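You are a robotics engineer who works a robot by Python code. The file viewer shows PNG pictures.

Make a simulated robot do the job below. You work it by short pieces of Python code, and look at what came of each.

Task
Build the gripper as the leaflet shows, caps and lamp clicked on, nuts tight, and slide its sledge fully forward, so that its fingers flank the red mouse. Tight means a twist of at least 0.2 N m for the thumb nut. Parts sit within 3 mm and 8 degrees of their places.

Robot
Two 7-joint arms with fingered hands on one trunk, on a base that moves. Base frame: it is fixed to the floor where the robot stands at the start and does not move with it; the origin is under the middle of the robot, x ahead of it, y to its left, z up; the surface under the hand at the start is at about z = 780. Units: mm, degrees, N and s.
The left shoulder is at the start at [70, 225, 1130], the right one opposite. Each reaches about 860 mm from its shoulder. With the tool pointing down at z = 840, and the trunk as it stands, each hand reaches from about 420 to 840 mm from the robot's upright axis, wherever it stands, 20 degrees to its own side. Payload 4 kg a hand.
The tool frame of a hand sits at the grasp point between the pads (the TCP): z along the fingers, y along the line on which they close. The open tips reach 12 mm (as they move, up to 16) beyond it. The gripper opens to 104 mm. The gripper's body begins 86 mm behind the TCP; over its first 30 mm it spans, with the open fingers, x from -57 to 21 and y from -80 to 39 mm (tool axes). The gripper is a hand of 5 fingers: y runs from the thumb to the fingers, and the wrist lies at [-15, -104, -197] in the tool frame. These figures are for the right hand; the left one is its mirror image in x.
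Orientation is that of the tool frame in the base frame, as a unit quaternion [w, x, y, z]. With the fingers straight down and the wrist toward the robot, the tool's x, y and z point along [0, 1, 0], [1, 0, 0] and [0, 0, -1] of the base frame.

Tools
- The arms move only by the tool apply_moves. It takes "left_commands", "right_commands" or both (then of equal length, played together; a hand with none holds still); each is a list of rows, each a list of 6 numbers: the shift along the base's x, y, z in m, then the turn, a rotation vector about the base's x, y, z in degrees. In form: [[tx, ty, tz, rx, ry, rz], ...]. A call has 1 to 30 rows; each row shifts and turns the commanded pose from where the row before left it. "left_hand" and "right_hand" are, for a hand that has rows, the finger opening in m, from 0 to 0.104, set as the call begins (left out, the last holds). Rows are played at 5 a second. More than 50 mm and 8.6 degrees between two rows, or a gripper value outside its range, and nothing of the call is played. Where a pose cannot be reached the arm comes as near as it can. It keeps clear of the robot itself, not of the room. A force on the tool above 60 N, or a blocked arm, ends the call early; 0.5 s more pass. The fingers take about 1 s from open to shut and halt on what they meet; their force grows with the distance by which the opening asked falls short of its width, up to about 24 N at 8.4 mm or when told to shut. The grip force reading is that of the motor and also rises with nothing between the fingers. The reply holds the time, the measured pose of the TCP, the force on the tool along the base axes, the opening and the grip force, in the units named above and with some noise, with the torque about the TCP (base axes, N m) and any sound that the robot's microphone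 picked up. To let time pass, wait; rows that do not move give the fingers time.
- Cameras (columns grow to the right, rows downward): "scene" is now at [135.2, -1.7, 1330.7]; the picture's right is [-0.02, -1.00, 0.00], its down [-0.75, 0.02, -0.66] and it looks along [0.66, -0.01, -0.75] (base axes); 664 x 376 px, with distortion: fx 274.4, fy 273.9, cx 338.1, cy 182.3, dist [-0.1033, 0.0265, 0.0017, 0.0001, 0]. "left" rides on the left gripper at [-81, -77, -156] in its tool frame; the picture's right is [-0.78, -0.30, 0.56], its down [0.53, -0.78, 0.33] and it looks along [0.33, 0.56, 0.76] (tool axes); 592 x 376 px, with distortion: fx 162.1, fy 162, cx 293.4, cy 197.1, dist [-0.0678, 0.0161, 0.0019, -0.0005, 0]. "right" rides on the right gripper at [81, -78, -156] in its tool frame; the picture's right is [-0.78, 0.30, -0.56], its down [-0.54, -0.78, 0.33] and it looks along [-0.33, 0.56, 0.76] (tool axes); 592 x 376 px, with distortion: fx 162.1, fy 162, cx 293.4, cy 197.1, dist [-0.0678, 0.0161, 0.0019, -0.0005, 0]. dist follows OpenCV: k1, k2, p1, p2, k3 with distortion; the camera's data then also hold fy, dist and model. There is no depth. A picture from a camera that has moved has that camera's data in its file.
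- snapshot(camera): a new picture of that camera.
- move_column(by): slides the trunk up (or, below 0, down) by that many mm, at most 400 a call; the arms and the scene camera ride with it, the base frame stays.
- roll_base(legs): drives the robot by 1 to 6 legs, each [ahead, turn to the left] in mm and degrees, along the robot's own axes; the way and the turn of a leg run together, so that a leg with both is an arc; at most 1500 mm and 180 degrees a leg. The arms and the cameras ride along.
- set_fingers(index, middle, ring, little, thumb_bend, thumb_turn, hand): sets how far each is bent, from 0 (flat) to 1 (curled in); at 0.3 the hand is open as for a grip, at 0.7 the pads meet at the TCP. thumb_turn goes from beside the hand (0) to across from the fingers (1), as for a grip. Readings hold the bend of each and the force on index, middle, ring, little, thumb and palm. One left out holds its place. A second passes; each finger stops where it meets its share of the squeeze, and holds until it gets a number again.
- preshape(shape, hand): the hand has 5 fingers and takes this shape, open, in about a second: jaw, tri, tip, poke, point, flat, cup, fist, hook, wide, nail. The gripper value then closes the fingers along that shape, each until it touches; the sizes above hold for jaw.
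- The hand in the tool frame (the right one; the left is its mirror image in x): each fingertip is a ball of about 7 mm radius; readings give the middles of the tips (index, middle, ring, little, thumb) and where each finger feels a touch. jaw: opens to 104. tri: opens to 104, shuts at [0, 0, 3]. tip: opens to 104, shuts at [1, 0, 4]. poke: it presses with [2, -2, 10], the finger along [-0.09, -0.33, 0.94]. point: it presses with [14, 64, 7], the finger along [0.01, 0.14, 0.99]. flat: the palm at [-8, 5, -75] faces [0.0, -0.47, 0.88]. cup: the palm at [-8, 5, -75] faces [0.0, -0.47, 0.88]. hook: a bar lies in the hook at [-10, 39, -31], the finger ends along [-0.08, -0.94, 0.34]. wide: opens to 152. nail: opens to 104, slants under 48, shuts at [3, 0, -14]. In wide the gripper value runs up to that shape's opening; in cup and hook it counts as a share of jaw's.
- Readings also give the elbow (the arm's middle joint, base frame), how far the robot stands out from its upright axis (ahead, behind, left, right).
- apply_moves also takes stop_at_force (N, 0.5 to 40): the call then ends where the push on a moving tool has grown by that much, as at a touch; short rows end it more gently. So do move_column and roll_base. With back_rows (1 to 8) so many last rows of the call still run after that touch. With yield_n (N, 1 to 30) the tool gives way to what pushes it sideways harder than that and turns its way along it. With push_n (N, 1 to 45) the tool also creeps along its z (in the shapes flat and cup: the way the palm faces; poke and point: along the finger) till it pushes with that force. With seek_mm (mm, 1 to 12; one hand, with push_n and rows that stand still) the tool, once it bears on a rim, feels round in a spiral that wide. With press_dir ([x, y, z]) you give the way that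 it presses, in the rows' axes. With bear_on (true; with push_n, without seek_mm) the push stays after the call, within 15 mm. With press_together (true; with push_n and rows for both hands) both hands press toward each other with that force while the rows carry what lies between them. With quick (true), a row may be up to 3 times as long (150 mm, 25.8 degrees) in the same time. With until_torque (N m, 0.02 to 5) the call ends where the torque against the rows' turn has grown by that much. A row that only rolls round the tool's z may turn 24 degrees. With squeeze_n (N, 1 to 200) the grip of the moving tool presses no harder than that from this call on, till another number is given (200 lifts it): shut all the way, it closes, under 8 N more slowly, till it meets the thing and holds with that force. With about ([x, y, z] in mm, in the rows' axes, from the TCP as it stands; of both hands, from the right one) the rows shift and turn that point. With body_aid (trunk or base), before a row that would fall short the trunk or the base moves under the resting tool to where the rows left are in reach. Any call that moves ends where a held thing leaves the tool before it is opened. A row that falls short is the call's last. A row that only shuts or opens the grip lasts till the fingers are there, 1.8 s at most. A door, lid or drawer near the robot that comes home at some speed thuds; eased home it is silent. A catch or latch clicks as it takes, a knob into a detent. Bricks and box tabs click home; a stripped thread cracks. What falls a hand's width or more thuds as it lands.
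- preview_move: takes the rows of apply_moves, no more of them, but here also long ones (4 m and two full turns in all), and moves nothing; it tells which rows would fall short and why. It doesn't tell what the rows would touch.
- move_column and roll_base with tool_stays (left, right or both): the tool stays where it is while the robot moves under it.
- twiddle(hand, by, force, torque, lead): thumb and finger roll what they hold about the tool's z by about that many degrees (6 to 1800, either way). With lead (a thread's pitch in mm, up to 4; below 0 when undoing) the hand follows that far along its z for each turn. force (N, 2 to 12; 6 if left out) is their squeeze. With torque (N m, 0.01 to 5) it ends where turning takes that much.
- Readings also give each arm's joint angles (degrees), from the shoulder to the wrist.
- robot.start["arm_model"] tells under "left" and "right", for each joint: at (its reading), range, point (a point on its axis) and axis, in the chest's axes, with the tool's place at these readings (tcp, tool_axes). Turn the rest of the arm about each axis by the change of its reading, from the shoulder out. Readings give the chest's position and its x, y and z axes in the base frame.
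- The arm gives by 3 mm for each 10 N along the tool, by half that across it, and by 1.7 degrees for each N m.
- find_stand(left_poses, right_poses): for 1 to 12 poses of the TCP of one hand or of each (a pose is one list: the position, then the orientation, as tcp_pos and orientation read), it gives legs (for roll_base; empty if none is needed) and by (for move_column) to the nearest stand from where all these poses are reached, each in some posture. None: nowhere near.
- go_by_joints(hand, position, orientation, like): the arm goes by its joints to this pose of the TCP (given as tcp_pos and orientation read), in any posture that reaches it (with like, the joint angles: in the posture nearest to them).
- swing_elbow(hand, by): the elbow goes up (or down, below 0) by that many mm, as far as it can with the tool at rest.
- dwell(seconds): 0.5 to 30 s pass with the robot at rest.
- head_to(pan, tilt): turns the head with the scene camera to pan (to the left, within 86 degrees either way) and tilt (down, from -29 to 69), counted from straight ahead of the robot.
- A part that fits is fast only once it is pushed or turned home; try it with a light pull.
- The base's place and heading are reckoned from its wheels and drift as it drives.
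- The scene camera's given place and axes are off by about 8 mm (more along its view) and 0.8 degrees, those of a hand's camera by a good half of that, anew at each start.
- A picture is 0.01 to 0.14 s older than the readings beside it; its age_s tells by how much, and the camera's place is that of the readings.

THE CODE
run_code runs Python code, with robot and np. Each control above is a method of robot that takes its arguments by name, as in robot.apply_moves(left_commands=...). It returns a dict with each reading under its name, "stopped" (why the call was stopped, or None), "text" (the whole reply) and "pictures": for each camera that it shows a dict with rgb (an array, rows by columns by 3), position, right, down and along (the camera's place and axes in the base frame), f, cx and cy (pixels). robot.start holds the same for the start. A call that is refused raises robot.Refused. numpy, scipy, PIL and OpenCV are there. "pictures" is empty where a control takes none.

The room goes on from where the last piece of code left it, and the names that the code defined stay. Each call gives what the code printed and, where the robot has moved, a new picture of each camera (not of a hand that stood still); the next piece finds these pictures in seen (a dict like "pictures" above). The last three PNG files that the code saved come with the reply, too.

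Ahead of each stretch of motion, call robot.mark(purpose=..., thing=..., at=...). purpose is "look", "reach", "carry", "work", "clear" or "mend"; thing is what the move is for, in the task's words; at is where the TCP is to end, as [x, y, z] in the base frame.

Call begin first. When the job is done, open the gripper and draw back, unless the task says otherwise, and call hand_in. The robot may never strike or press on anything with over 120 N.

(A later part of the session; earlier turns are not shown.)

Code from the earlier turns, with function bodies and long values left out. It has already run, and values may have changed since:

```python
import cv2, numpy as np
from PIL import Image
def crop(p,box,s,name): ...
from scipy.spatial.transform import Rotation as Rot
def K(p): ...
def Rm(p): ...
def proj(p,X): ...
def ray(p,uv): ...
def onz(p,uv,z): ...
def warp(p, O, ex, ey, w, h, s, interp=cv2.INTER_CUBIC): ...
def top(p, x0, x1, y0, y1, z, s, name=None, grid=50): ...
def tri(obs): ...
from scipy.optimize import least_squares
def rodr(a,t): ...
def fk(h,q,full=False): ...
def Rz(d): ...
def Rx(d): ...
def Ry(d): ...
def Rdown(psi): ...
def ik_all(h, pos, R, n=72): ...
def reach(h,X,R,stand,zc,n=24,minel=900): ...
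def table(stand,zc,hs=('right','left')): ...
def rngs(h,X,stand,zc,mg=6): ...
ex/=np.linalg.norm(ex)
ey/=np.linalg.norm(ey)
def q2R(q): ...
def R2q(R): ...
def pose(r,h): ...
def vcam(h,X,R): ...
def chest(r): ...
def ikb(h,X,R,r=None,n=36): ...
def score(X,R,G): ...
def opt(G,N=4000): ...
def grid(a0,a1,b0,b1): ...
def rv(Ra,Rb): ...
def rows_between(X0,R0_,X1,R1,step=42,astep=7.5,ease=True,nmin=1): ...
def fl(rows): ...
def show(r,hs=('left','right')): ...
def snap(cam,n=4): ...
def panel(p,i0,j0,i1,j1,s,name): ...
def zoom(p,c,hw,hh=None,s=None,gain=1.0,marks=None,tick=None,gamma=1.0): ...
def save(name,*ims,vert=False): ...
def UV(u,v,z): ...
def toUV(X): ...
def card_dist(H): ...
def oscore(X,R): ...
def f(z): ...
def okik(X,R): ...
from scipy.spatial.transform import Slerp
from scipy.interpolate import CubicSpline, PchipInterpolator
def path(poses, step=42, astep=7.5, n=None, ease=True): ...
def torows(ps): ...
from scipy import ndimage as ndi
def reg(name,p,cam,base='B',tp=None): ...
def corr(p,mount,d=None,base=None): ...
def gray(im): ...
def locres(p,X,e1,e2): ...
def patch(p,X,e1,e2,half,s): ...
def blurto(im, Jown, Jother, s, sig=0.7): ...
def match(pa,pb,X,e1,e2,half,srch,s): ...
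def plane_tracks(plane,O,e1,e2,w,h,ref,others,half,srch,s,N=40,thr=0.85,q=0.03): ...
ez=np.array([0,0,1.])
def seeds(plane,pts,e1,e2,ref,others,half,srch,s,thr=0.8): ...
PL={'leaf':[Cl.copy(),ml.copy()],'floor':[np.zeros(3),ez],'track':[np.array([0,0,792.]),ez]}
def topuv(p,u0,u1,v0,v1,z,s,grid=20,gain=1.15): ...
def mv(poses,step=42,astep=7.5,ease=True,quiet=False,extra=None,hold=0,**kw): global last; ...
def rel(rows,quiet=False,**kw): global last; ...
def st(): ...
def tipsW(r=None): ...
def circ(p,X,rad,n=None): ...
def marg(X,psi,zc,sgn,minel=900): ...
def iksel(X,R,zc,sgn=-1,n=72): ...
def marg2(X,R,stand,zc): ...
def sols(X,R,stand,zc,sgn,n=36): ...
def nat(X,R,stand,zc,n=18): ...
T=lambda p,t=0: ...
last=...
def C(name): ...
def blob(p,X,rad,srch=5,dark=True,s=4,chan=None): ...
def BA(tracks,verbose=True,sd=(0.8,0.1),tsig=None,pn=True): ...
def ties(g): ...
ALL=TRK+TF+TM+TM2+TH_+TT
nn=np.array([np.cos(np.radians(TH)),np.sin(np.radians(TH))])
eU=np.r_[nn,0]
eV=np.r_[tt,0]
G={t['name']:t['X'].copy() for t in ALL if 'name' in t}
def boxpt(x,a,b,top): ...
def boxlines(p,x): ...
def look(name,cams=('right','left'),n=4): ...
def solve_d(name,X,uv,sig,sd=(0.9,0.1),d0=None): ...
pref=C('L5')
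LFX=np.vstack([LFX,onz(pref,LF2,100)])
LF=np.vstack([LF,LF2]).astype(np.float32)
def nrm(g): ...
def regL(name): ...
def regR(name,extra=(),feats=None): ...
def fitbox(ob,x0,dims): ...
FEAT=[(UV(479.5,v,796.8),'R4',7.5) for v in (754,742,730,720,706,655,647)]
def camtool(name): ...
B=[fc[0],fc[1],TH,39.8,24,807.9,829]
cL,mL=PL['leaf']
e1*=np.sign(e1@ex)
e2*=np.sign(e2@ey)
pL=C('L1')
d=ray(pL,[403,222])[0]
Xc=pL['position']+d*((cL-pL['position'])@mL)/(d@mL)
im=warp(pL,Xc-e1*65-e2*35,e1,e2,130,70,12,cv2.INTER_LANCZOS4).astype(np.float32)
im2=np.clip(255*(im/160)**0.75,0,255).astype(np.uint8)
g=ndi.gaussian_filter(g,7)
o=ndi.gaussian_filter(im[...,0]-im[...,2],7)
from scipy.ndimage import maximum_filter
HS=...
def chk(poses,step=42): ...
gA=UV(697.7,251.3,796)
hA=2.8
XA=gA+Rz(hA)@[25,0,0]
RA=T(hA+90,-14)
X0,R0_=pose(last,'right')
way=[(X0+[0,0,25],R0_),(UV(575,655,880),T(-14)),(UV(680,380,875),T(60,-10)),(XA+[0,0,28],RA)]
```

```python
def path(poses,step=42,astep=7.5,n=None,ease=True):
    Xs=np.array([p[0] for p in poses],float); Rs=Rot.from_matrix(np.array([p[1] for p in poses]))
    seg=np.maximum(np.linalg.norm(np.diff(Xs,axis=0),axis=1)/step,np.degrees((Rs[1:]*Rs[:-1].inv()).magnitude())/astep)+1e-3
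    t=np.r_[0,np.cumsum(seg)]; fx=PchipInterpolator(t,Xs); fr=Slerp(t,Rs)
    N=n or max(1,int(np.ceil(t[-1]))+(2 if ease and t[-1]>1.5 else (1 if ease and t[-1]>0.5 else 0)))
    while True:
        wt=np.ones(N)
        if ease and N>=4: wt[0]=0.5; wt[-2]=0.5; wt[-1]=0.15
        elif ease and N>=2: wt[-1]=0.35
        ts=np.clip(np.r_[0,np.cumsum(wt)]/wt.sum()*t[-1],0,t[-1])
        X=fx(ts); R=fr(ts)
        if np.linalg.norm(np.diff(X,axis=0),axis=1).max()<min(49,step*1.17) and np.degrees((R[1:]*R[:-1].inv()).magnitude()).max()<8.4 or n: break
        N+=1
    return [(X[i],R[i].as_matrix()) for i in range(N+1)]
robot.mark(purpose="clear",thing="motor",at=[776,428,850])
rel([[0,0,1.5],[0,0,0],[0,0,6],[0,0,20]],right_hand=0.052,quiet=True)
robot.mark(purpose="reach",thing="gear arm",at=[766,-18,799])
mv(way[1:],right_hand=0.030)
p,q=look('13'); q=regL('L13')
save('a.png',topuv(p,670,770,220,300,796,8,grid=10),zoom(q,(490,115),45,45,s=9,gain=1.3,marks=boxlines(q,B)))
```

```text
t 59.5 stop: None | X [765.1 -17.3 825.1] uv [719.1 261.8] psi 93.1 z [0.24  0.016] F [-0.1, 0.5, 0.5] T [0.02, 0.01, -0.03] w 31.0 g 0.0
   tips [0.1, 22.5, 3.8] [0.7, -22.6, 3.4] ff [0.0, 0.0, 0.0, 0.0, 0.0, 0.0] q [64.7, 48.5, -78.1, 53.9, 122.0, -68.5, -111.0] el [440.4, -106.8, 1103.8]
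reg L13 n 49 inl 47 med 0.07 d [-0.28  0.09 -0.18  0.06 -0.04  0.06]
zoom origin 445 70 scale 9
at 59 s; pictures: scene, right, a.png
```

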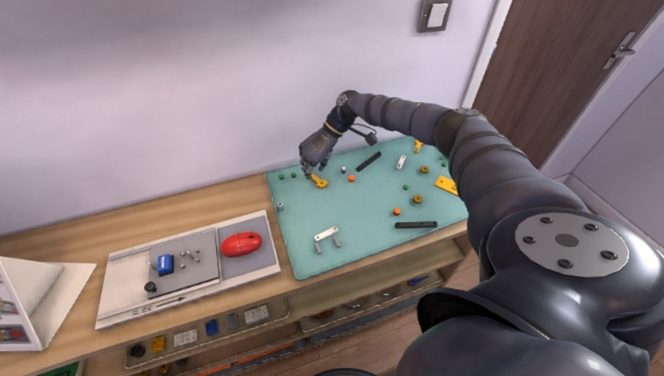

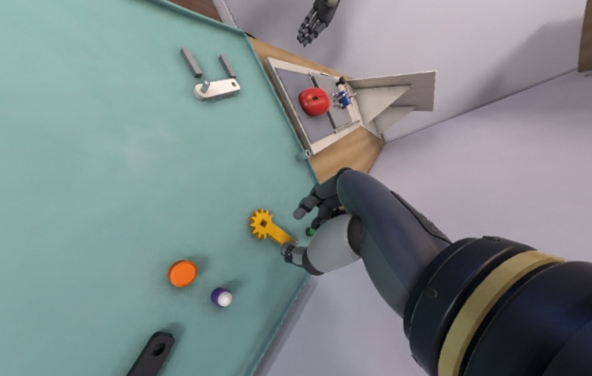

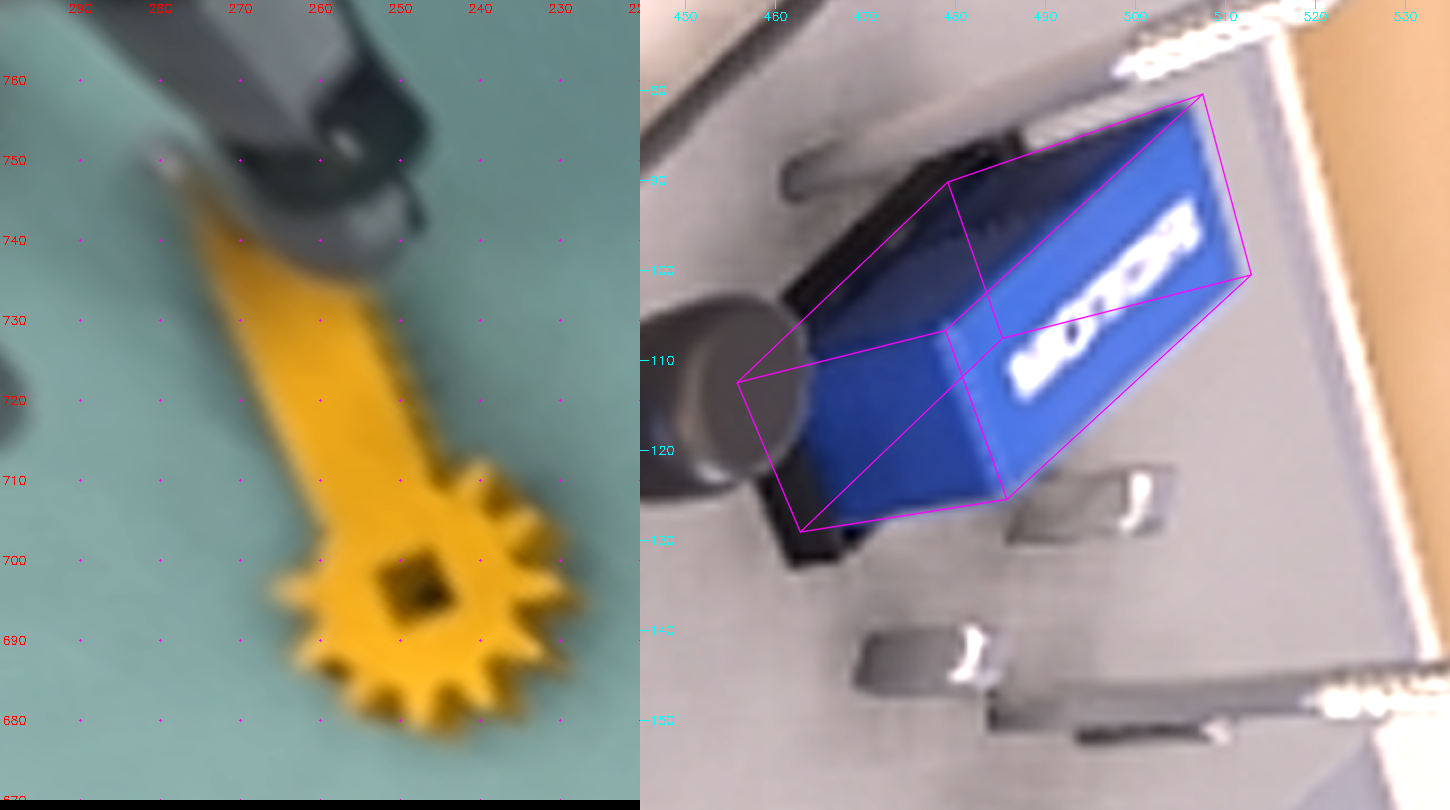

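```python
def addblob(name,ks,rad,srch=5,X=None,minsc=12,**kw):
    t=next((t for t in ALL if t.get('name')==name),None)
    if t is None: t=dict(X=np.array(X,float),plane=None,obs={},name=name,sig=0.35); ALL.append(t)
    row=[]
    for k in ks:
        p=C(k); Y,sc=blob(p,t['X'],rad,srch,**kw)
        if sc>minsc: t['obs'][k]=proj(p,Y)
        im=warp(p,Y+eU*14+eV*14,-eV,-eU,28,28,4).copy(); cv2.drawMarker(im,(56,56),(255,0,255),0,5); cv2.putText(im,k+' %d'%sc,(2,10),0,0.4,(255,0,0)); row.append(im)
    return np.hstack(row)
ims=[addblob('gearA',['R7','R13'],3),addblob('linkB',['R7','R13','L13'],2.2),addblob('spacer1',['R7','R13','L13'],2.6),addblob('fB1',['R7'],2.4),addblob('fB2',['R7'],2.4),
 addblob('fA1',['R0','S0','L0','R6','R7','R13'],2.4,X=UV(717,125,795.4),minsc=4)]
save('a.png',*ims,vert=True)
save('b.png',topuv(C('R13'),440,820,80,740,796,2.3))
```

```text
at 59 s; pictures: a.png, b.png
```

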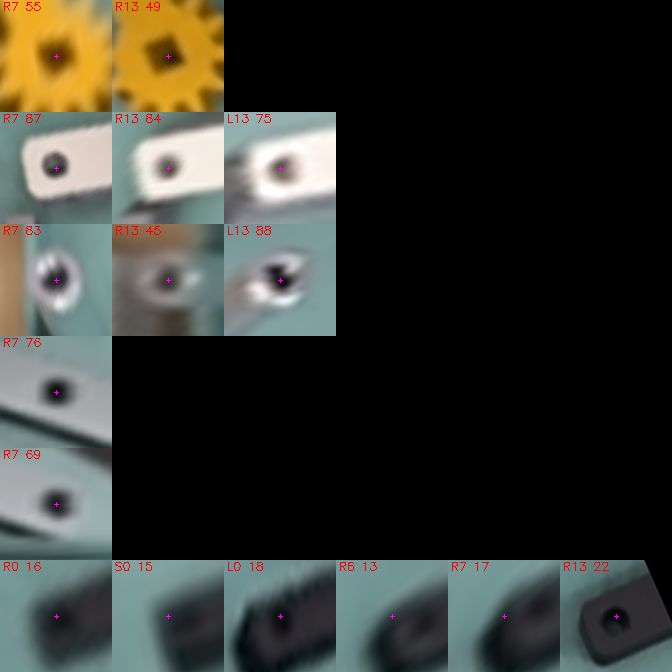

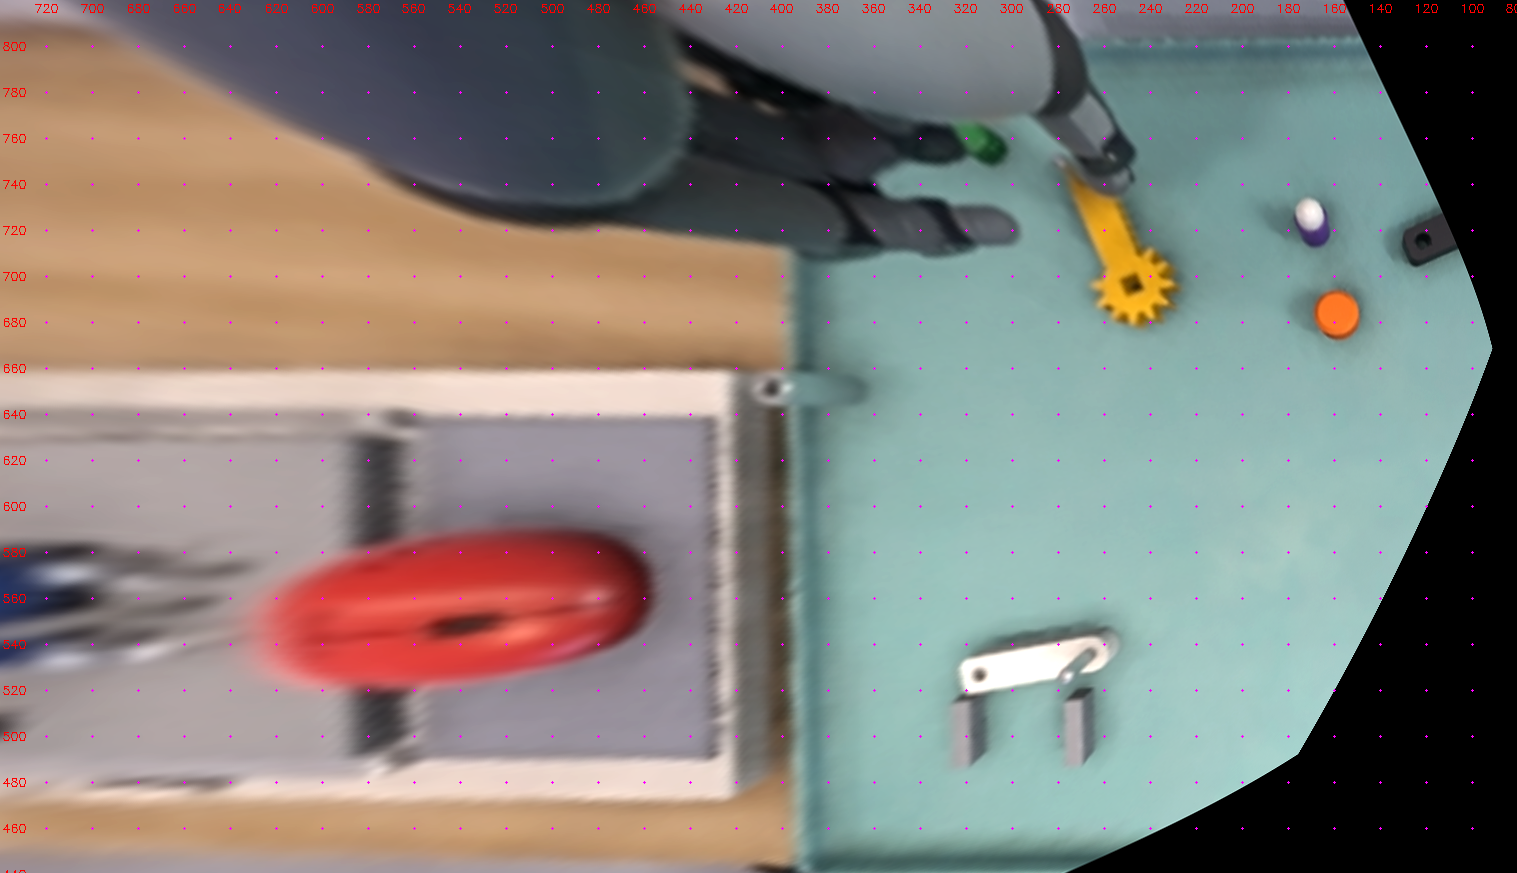

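```python
ALL[:]=[t for t in ALL if t.get('name')!='fA1']
def T_(n): return next(t for t in ALL if t.get('name')==n)
T_('gearA')['obs']['R13']=proj(C('R13'),UV(696.6,247.9,796))
for k in ('R9','R10','R12'):
    for i,(Xf,ref,half) in enumerate(FEAT):
        m=match(C(ref),C(k),Xf,eU,eV,half,5,2)
        if m and m[0]>0.85:
            t=next((t for t in ALL if t.get('id')==i),None)
            if t is None: t=dict(X=Xf.copy(),plane='track',obs={'R4':proj(C('R4'),Xf)},id=i); ALL.append(t)
            t['obs'][k]=proj(C(k),m[1])
T_('knob2')['obs']['R9']=np.array([257.2,262.8])
cors=seeds('track',[UV(638,430,796.8),UV(491,430,796.8),UV(660,424,796.8),UV(471,424,796.8),UV(660,834,796.8),UV(471,834,796.8)],eU,eV,'R5',['R6','R13','R9','S5','S6','L5','R2','R3','R4','L1a','R1','S2'],7,6,2,thr=0.9)
ALL+=cors
BA(ALL,tsig=ties,sd=(1.0,0.1))
```

```text
track [638. 430. 797.] ['R5']
track [491. 430. 797.] ['R5', 'R6', 'S5', 'S6', 'S2']
track [660. 424. 797.] ['R5']
track [471. 424. 797.] ['R5', 'R6', 'S5', 'S6', 'S2']
track [660. 834. 797.] ['R5']
track [471. 834. 797.] ['R5']
left [-1.79 -0.18  6.31 -0.19 -0.54  0.13] +- [0.78 0.74 1.09 0.08 0.08 0.08]
right [ 0.81 -2.11  0.69  0.09 -0.49  0.52] +- [0.7  0.64 0.93 0.08 0.09 0.08]
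scene [ 2.75  1.9   3.97 -0.02 -0.05 -0.4 ] +- [1.23 1.45 1.35 0.11 0.11 0.11]
bases [-5.05 -0.21 -0.22  0.02 -0.82 -0.04] track z 795.7329601286481
S0 8 med 0.18 d [-0.15  0.2   0.46 -0.03  0.05 -0.01]
L0 3 med 0.1 d [-0.15 -0.3   0.24 -0.02  0.01 -0.01]
R0 7 med 0.11 d [ 0.11  0.09  0.3   0.02 -0.02  0.  ]
S0b 6 med 0.13 d [ 0.2   0.63 -0.43 -0.01 -0.    0.03]
S1 57 med 0.06 d [ 0.09  0.99 -0.67  0.06  0.01 -0.03]
L1a 65 med 0.09 d [ 0.7  -0.05 -0.3  -0.04  0.02  0.12]
R1 50 med 0.11 d [-0.16 -0.13 -0.68  0.01  0.04 -0.03]
L1 62 med 0.08 d [ 0.24  0.48  0.32 -0.07  0.01  0.07]
S2 71 med 0.09 d [-0.64 -0.11  0.21  0.03 -0.02  0.02]
R2 44 med 0.13 d [-0.07  0.25  0.21  0.04 -0.06 -0.04]
L2 17 med 0.19 d [-0.   -0.    0.1   0.03  0.   -0.06]
R3 3 med 0.06 d [ 0.01 -0.58  0.09 -0.02 -0.   -0.01]
L3 3 med 0.12 d [-0.08  0.02  0.07  0.   -0.   -0.01]
R4 21 med 0.09 d [-0.28  0.21 -0.24 -0.    0.02  0.03]
L4 3 med 0.12 d [-0.2  -0.41 -0.21  0.    0.01 -0.01]
S3 2 med 0.05 d [-0.07 -0.05 -0.13  0.    0.01 -0.02]
R5 18 med 0.32 d [-1.02 -1.05 -0.12 -0.01  0.05  0.02]
L5 17 med 0.17 d [-0.5  -0.35 -0.09  0.04 -0.06 -0.1 ]
S5 11 med 0.09 d [-0.41 -0.18  0.56 -0.    0.02  0.03]
R6 7 med 0.14 d [-0.05  0.01  1.18  0.01  0.03  0.02]
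S6 5 med 0.06 d [-0.19 -0.13 -0.03 -0.03  0.02  0.03]
R7 5 med 0.2 d [ 0.8   0.33 -0.52  0.03  0.   -0.02]
R9 7 med 0.04 d [ 0.51 -0.11 -0.66  0.01 -0.03  0.02]
R10 6 med 0.02 d [-0.31  0.38 -0.14  0.01  0.01 -0.01]
R12 5 med 0.04 d [ 0.47 -0.34  0.02 -0.01 -0.02  0.01]
R13 3 med 0.13 d [ 0.4   0.92  0.78  0.04 -0.01 -0.01]
L13 2 med 0.28 d [-0.12  0.3  -0.03  0.02 -0.03 -0.02]
knob [773.7 564.6 830.6] [515.8 807.1 830.6] +- [0.8 0.9 1.1]
gN [781.7 490.1 818.1] [550.2 740.6 818.1] +- [0.8 0.8 1. ]
gF [811.7 478.7 818.1] [582.4 740.8 818.1] +- [0.8 0.8 1. ]
lN [771.2 455.7 820.1] [553.  704.7 820.1] +- [0.8 0.8 1. ]
lF [795.  446.3 820.1] [578.6 704.6 820.1] +- [0.8 0.8 1. ]
sF [788.6 464.3 848.5] [566.1 719.  848.5] +- [0.8 0.8 1. ]
sR [820.7 546.4 848.5] [566.2 807.2 848.5] +- [0.8 0.8 1. ]
sFb [788.6 464.3 806.9] [566.1 719.1 806.9] +- [0.8 0.8 1. ]
sRb [820.7 546.4 807.2] [566.2 807.2 807.2] +- [0.8 0.8 1. ]
knob2 [737.8 471.8 830.6] [516.  707.6 830.6] +- [0.7 0.8 1.1]
gN2 [745.7 397.3 818.1] [550.4 641.1 818.1] +- [0.7 0.7 1. ]
gF2 [775.7 385.8 818.1] [582.6 641.3 818.1] +- [0.8 0.8 1. ]
lN2 [735.2 362.9 820.1] [553.1 605.1 820.1] +- [0.7 0.7 1. ]
lNb2 [735.2 362.9 807.1] [553.1 605.2 807.1] +- [0.7 0.7 1. ]
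lF2 [759.  353.5 820.1] [578.8 605.1 820.1] +- [0.7 0.7 1. ]
lFb2 [759.1 353.5 807.1] [578.8 605.1 807.1] +- [0.7 0.7 1.1]
sF2 [752.7 371.5 848.5] [566.3 619.5 848.5] +- [0.7 0.7 1. ]
sFb2 [752.6 371.5 806.9] [566.3 619.5 806.9] +- [0.7 0.7 1. ]
sR2 [784.7 453.6 848.5] [566.4 707.7 848.5] +- [0.7 0.7 1. ]
sRb2 [784.8 453.6 807.2] [566.4 707.7 807.2] +- [0.7 0.7 1. ]
frFT [790.9 404.3 812.1] [590.  664.  812.1] +- [1.3 1.1 1.4]
frNB [747.3 421.8 807.1] [543.  664.5 807.1] +- [0.8 0.8 1. ]
linkB [605.2 105.1 795.4] [525.7 317.8 795.4] +- [0.6 0.6 1. ]
gearA [740.8 -19.9 795.7] [697.4 250.5 795.7] +- [0.8 0.7 1.2]
spacer1 [746.1 121.1 810.4] [651.2 383.8 810.4] +- [0.7 0.7 1. ]
fB1 [ 454.  -124.1  795.6] [468.1  49.3 795.6] +- [0.9 1.1 1.3]
fB2 [ 430.6 -151.9  795.6] [456.4  14.9 795.6] +- [0.9 1.2 1.3]
nut1 [ 511.1 -182.9  801.2] [542.6  15.2 801.2] +- [1.1 1.3 2.2]
plate1 [ 505.3 -297.   793. ] [578.7 -93.1 793. ] +- [1.3 1.8 2.5]
at 59 s; pictures: none, as the robot has not moved
```

```python
def refresh():
    global G,pref,LFX,FEAT
    G={t['name']:t['X'].copy() for t in ALL if 'name' in t}
    pref=C('L5'); zt=PL['track'][0][2]; LFX=np.array([onz(pref,uv,100 if X[2]<500 else zt) for uv,X in zip(LF,LFX)])
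    FEAT=[(next(t for t in ALL if t.get('id')==i)['X'].copy(),'R4',7.5) for i in range(7) if any(t.get('id')==i for t in ALL)]
refresh()
def goto(X,R,ref=None):
    # displacement from the camera-implied tool pose (or the reading)
    X0,R0_=camtool(ref) if ref else pose(last,'right')
    return np.array(X)-X0,rv(R0_,R)
def fine(d,w=(0,0,0),n=None,**kw):
    d=np.array(d,float); w=np.array(w,float); n=n or max(2,int(np.ceil(np.linalg.norm(d)/8)))
    return rel([[*(d/n),*(w/n)]]*n,**kw)
hA=2.3; XA=G['gearA']+Rz(hA)@[25,0,0]; RA=T(hA+90,-14)
XA[2]=804; d,w=goto(XA+[1,0,0],RA,'R13'); print(d,w)
rel([[*(d*0.5),*(w*0.6)],[*(d*0.35),*(w*0.4)],[*(d*0.15)]]+[[0,0,-2]]*5,stop_at_force=2.5)
p,=look('14',('right',))
ti,th=tipsW()
save('a.png',zoom(p,(285,228),40,40,s=10,gain=1.2,marks=[circ(p,ti,7),circ(p,th,7),proj(p,G['gearA'])]))
X,R=pose(last,'right'); print(R.T@(G['gearA']-X),ti,th)
```

```text
[  1.70090494  -3.4956301  -19.91547532] [-0.21914676  0.00595335 -0.87752741]
t 62.0 stop: stopped in row 8 (right hand): the force on the tool changed by as much as was asked; the commanded pose now lies on the row's line, as far along as the tool got | X [768.8 -20.4 796.9] uv [723.7 260.3] psi 92.2 z [0.248 0.005] F [0.3, 0.3, 0.7] T [0.0, 0.02, 0.0] w 31.1 g 0.2
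   tips [0.1, 22.5, 3.8] [0.7, -22.6, 3.4] ff [0.3, 0.0, 0.0, 0.1, 0.0, 0.0] q [62.2, 46.0, -77.1, 49.3, 121.8, -67.2, -113.8] el [447.0, -96.6, 1093.6]
   >> right_touch: [[2.8, 23.8, 11.4], -, -, -, -]
   >> stopped in row 8 (right hand): the force on the tool changed by as much as was asked; the commanded pose now lies on the row's line, as far along as the tool got
zoom origin 245 188 scale 10
[27.39815029  1.51879972 -5.77297245] [768.79743233   2.0980355  793.08707565] [769.81742413 -42.9939203  793.539998  ]
at 62 s; pictures: scene, right, a.png
```

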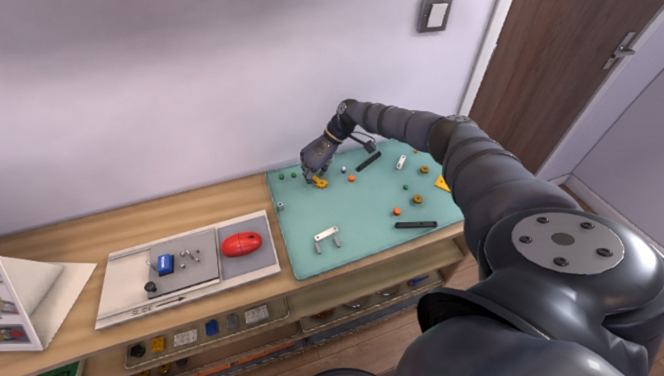

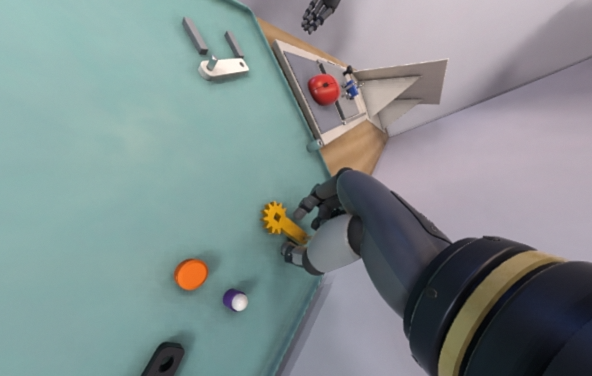

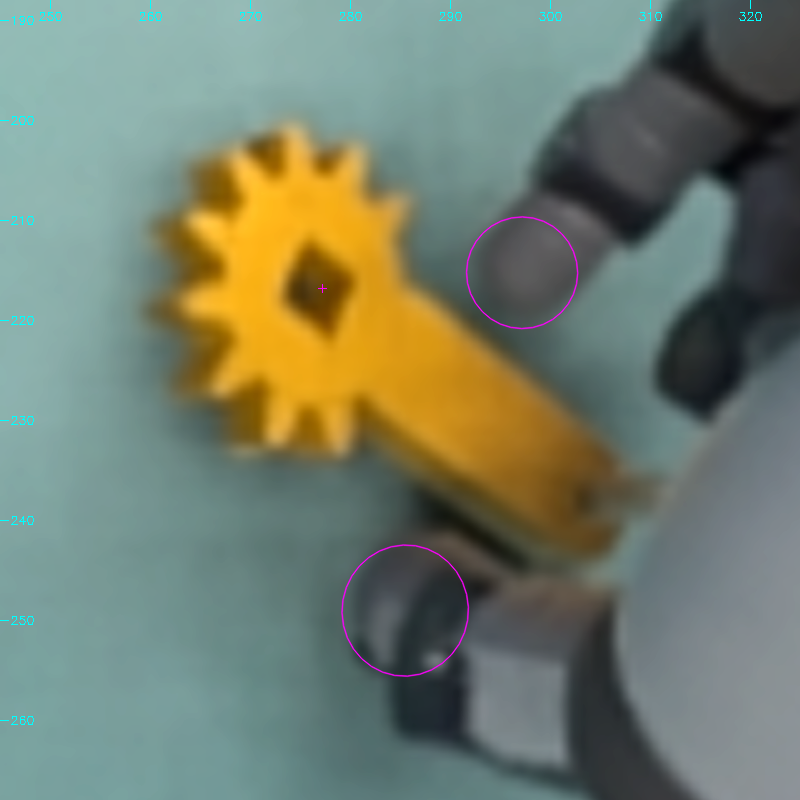

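```python
rel([[-1.0,0,0.8]],right_hand=0.0,squeeze_n=14)
rel([[0,0,0]],quiet=False) if last['right_grasp_force']<8 else None
p,=look('15',('right',))
ti,th=tipsW()
save('a.png',zoom(p,(285,228),40,40,s=10,gain=1.2,marks=[circ(p,ti,7),circ(p,th,7),proj(p,G['gearA'])]),topuv(p,670,770,220,300,795.7,8,grid=10))
```

```text
t 62.6 stop: None | X [767.4 -20.8 798.3] uv [722.5 259.4] psi 92.1 z [0.246 0.006] F [1.1, 1.4, 0.1] T [-0.01, -0.05, -0.03] w 20.4 g 0.2
   tips [-0.3, 16.8, 3.9] [-0.6, -18.0, 3.7] ff [0.0, 0.1, 0.0, 0.0, 0.1, 0.0] q [62.1, 46.4, -77.1, 50.1, 121.7, -67.0, -113.5] el [443.1, -98.6, 1093.0]
t 63.5 stop: None | X [767.4 -20.4 800.5] uv [722.4 259.8] psi 92.1 z [0.248 0.006] F [-0.1, -1.0, 3.2] T [0.01, 0.0, -0.03] w 11.3 g 10.1
   tips [1.3, 4.8, 2.0] [0.3, -8.5, 1.2] ff [8.0, 0.1, 0.0, 0.0, 7.7, 0.0] q [62.3, 46.5, -77.0, 50.3, 121.7, -67.0, -113.3] el [441.5, -98.5, 1094.5]
   >> right_touch: [[-0.3, 4.5, 9.6], -, -, -, [-1.4, -9.1, 8.4]]
zoom origin 245 188 scale 10
at 63 s; pictures: scene, right, a.png
```

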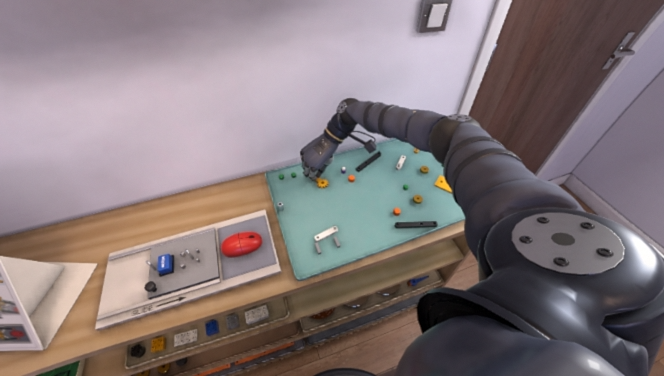

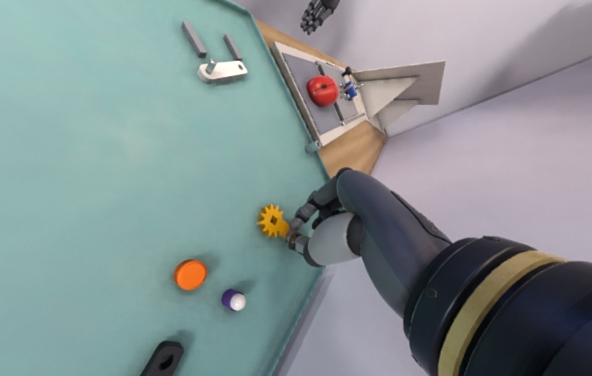

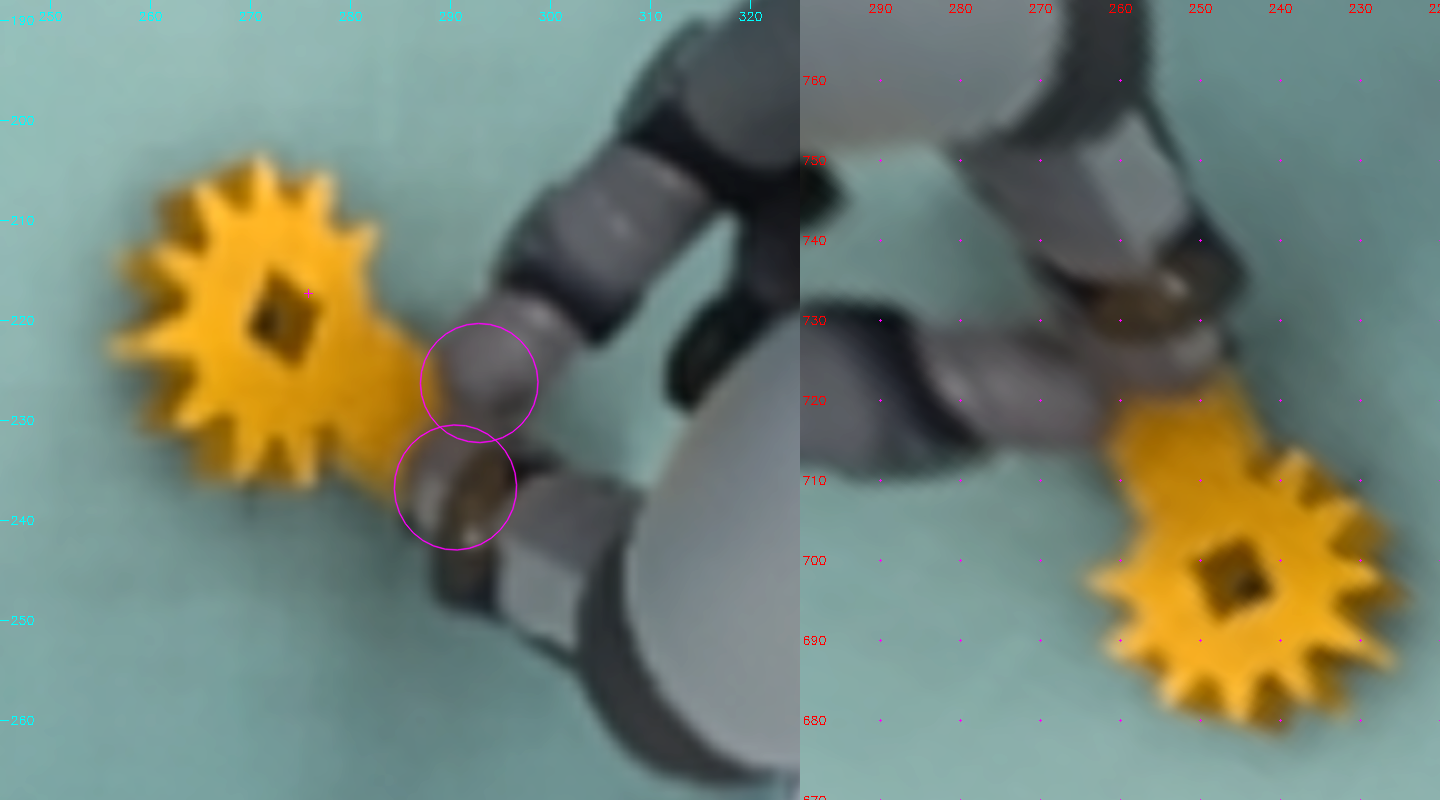

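```python
q=C('L5'); p=C('R7')
def vline(p,X,z0,z1): return proj(p,np.array([[X[0],X[1],z0],[X[0],X[1],z1]]))
q2=C('L2'); Xc=onz(q2,[504.9,283.8],795.4); print(toUV(Xc),[ (z,np.round(proj(q2,np.r_[Xc[:2],z]),1)) for z in (789.4,788.4,787.4,786.4)])
save('a.png',zoom(q,(508,290),28,20,s=14,gain=1.2),zoom(C('R14'),(222,68),30,22,s=12,gain=1.1))
p=C('R14')
uv14=np.array([(408,196),(362,144),(296,124),(232,146),(187,212),(178,303),(210,395),(272,450),(345,456),(311,238),(357,283),(332,338),(282,293)])/10+[245,188]
M=onz(p,uv14,795.7); c=M[9:].mean(0); M-=c; print(np.round(np.linalg.norm(M,axis=1),1),np.round(np.degrees(np.arctan2(M[:,1],M[:,0])),1))
uv15=np.array([(378,226),(329,174),(262,156),(195,183),(150,255),(140,345),(174,432),(240,485),(312,487),(276,270),(324,312),(300,368),(248,327)])/10+[245,188]
p=C('R15'); s=least_squares(lambda x:(proj(p,x[:3]+M@Rot.from_rotvec(x[3:],degrees=True).as_matrix().T)-uv15).ravel(),np.r_[c,0,0,0]); print(c,np.round(s.x,1),np.abs(s.fun).max())
```

```text
[517.90228857 321.34358387 795.4       ] [(789.4, array([500.2, 281.4])), (788.4, array([499.4, 281. ])), (787.4, array([498.6, 280.7])), (786.4, array([497.9, 280.3]))]
zoom origin 480 270 scale 14
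zoom origin 192 46 scale 12
[17.8 18.1 18.2 18.7 19.  19.1 19.  18.6 18.2  5.5  5.4  5.6  5.5] [  71.4   99.8  131.1  161.1 -169.5 -140.9 -110.9  -81.3  -49.6  134.5   40.4  -43.8 -139.9]
[740.62582867 -20.03123248 795.7       ] [740.5 -23.6 794.7   1.9  -0.9   1.5] 0.2957826189798709
at 63 s; pictures: a.png
```

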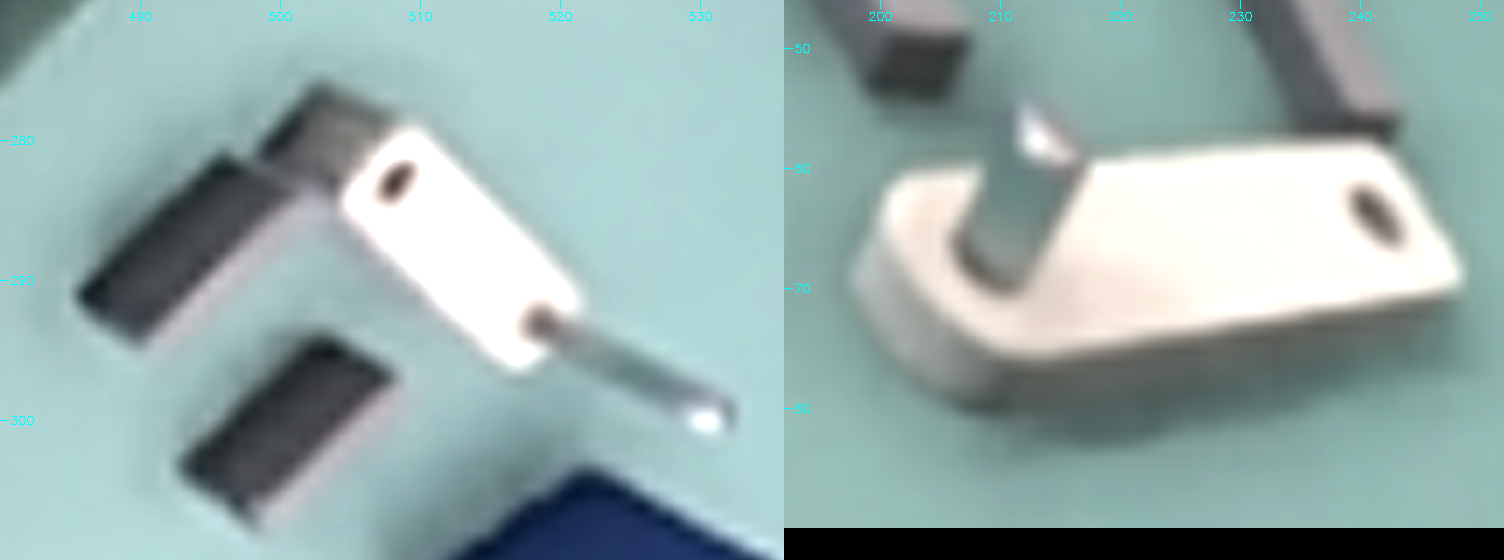

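```python
robot.mark(purpose="mend",thing="gear arm",at=[766,-22,812])
rel([[0,0,1],[0,0,3],[0,-1,8]],right_hand=0.030,quiet=True)
last=robot.preshape(shape='nail',hand='right'); st()
rel([[0,0,0]],right_hand=0.026); print(last['right_fingertips'],last['right_bend'])
p,=look('16',('right',))
ti,th=tipsW()
save('a.png',zoom(p,(290,228),45,45,s=9,gain=1.3,marks=[circ(p,ti,7),circ(p,th,7),proj(p,G['gearA'])]),topuv(p,670,770,220,300,795.7,8,grid=10))
```

```text
t 65.4 stop: None | X [765.3 -22.7 810.2] uv [721.3 256.8] psi 92.2 z [0.248 0.007] F [0.3, 0.2, 0.7] T [-0.01, 0.0, 0.02] w 100.2 g 0.1
   tips [-0.1, 56.5, 2.6] [0.3, -59.0, 1.4] ff [0.1, 0.0, 0.0, 0.0, 0.0, 0.1] q [62.9, 47.6, -76.8, 51.9, 121.2, -67.6, -112.2] el [442.7, -101.1, 1099.8]
t 67.4 stop: None | X [765.3 -22.7 810.2] uv [721.3 256.8] psi 92.2 z [0.248 0.007] F [0.0, 0.1, -0.5] T [0.0, 0.02, 0.01] w 25.4 g 0.1
   tips [2.6, 18.7, -13.9] [2.0, -20.8, -15.5] ff [0.0, 0.1, 0.1, 0.1, 0.1, 0.0] q [62.9, 47.6, -76.8, 51.9, 121.2, -67.6, -112.2] el [442.7, -101.1, 1099.8]
[[2.6, 18.7, -13.9], [-8.4, -4.4, -48.8], [-25.0, -6.5, -54.6], [-35.5, -8.6, -62.2], [2.0, -20.8, -15.5]] [0.72, 0.93, 0.95, 0.96, 0.5, 1.0]
zoom origin 245 183 scale 9
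at 67 s; pictures: scene, right, a.png
```

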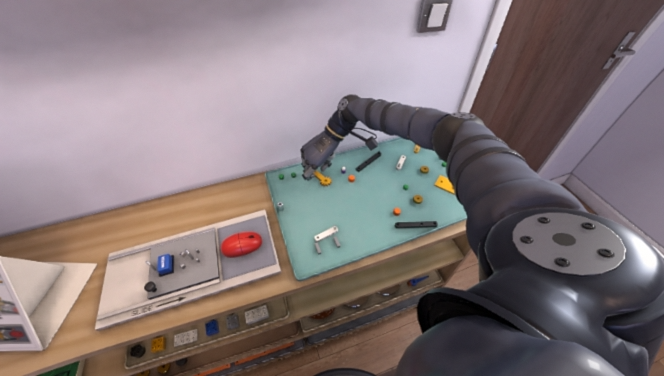

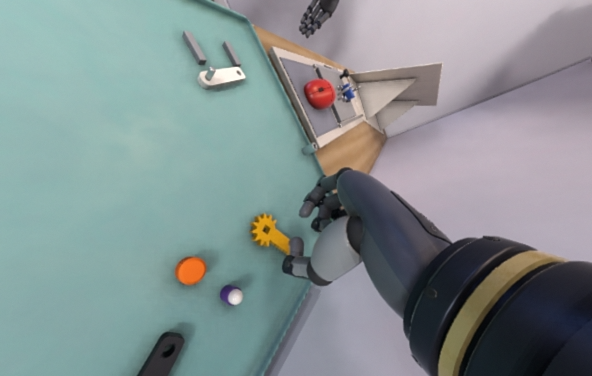

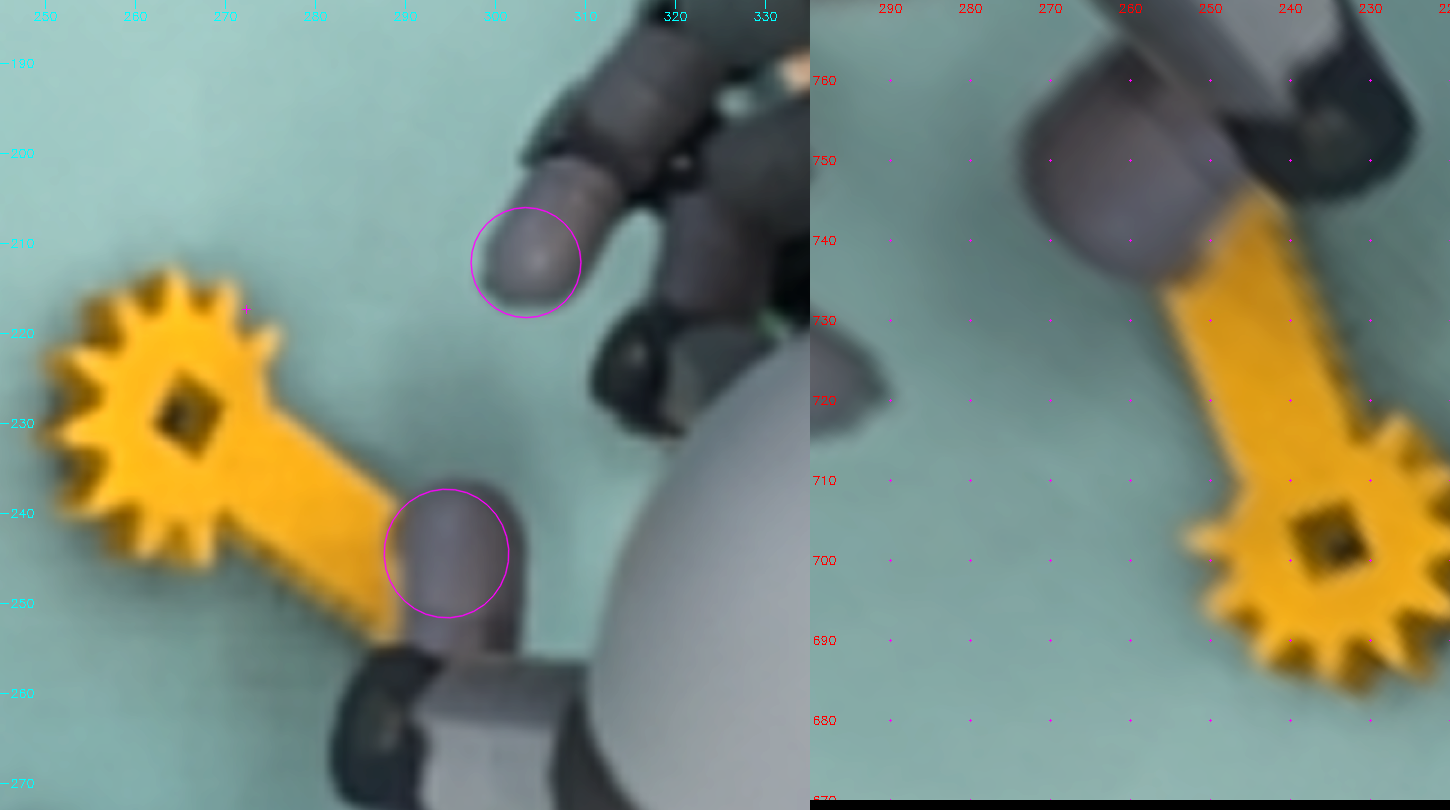

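```python
def intool(name,uv,x=None,z=None):
    X,R=camtool(name); p=C(name); d=R.T@ray(p,uv)[0]; o=R.T@(p['position']-X)
    t=(x-o[0])/d[0] if x is not None else (z-o[2])/d[2]
    return np.round(o+d*t,1)
print('nail: thumb IP',intool('R16',[289.5,264.5],x=3),'thumb tip',intool('R16',[296,243.5],x=2),'index tip',intool('R16',[303.7,211],x=2.6),'index DIP',intool('R16',[309,200],x=4),'PIP',intool('R16',[323,186],x=6))
print('tip: thumb IP',intool('R14',[289.5,255],x=2),'index DIP',intool('R14',[304,207],x=2),'PIP',intool('R14',[317,195],x=5))
crop(C('R16'),(250,150,400,300),7,'a.png')
S,=look('16',('scene',)); save('b.png',zoom(S,(318,165),30,30,s=14,gain=1.3))
```

```text
nail: thumb IP [  3.  -43.  -19.8] thumb tip [  2.  -21.4 -18.1] index tip [  2.6  19.1 -14.3] index DIP [  4.   31.6 -21.1] PIP [  6.   39.7 -44.7]
tip: thumb IP [  2.  -33.  -12.5] index DIP [  2.   26.4 -11. ] PIP [  5.   31.5 -36.4]
zoom origin 288 135 scale 14
at 67 s; pictures: a.png, b.png
```

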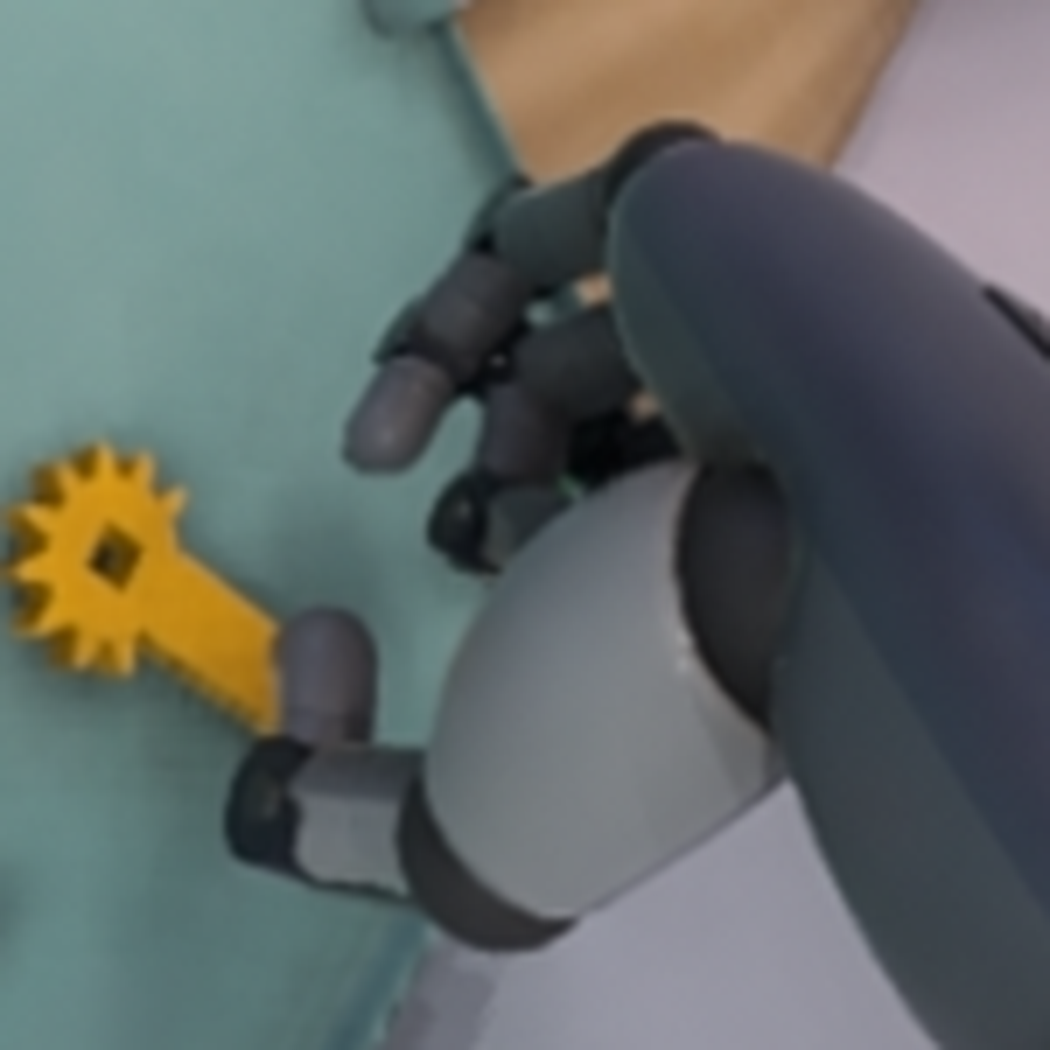

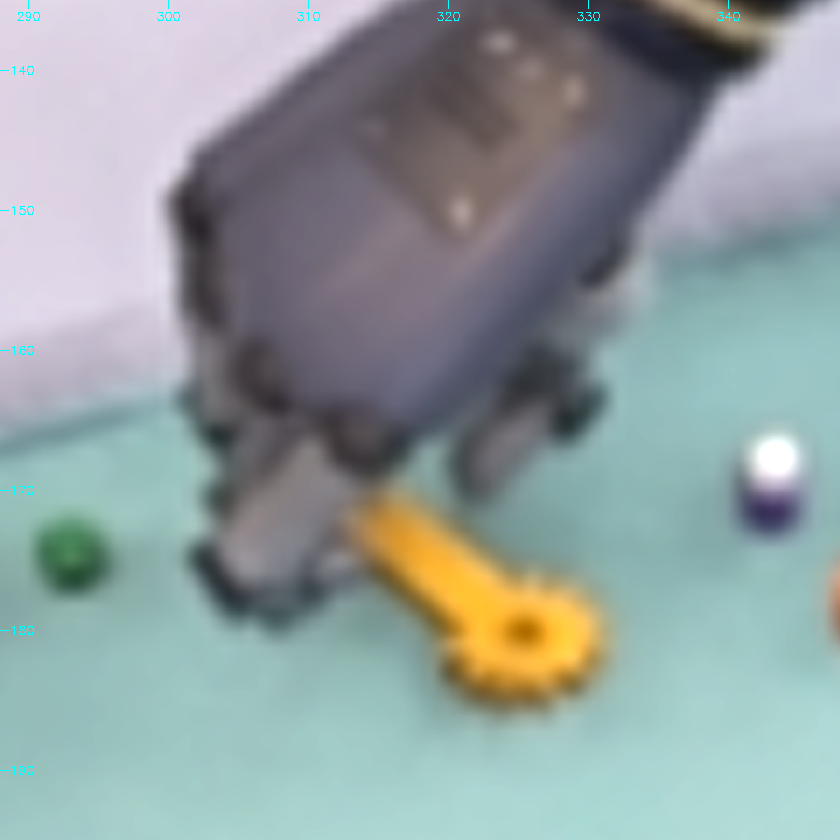

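```python
GEAR=M@Rz(-2.3).T   # model of the gear's top, arm along +x (refined below)
def fitgear(name,uv,z=795.6,idx=None):
    p=C(name); Mm=GEAR if idx is None else GEAR[idx]
    c=onz(p,np.mean(uv,0),z)
    best=min((least_squares(lambda x:(proj(p,np.r_[x[:2],z]+Mm@Rz(x[2]).T)-uv).ravel(),[c[0],c[1],a]) for a in (0,120,240)),key=lambda s:s.cost)
    return best.x,np.abs(best.fun).max()
uv16=np.array([(281,327),(233,283),(172,268),(112,289),(63,354),(54,435),(77,513),(138,559),(207,564),(183,373),(226,408),(202,459),(156,423)])/9+[245,183]
x,e=fitgear('R16',uv16); print(x,e)
def tipmid(r=None):
    T_=np.array((r or last)['right_fingertips']); return (T_[0]+T_[4])/2
hA=x[2]-0.5; Pg=np.r_[x[:2],801]+Rz(hA)@[36,0,0]; RA=T(hA+90,-14)
d,w=goto(Pg-RA@tipmid(),RA,'R16'); print(d,w)
rel([[d[0]*0.5,d[1]*0.5,0,*(w*0.6)],[d[0]*0.4,d[1]*0.4,d[2]*0.2,*(w*0.4)],[d[0]*0.1,d[1]*0.1,d[2]*0.3],[0,0,d[2]*0.15]])
p,=look('17',('right',))
ti,th=tipsW(); print(ti,th)
save('a.png',zoom(p,(280,222),45,45,s=9,gain=1.3,marks=[circ(p,ti,7),circ(p,th,7)]),topuv(p,670,770,205,285,795.7,8,grid=10))
```

```text
[740.11344905 -36.01811075   0.80042575] 0.5554629783219411
[ 16.16184011 -13.48151265 -22.10121974] [ 0.24895939  0.3180473  -1.89290595]
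t 68.6 stop: None | X [782.3 -34.2 795.5] uv [741.3 252.3] psi 90.5 z [0.232 0.001] F [-0.1, -0.3, 1.6] T [0.01, -0.01, 0.0] w 25.4 g 0.0
   tips [1.9, 20.3, -13.6] [2.0, -20.8, -15.5] ff [0.1, 0.1, 0.0, 0.0, 0.1, 0.1] q [63.1, 41.7, -75.6, 39.3, 121.6, -70.7, -116.5] el [461.6, -78.5, 1088.4]
[777.12988815 -13.92847981 808.26696567] [776.91761213 -55.02973772 810.13017182]
zoom origin 235 177 scale 9
at 69 s; pictures: scene, right, a.png
```

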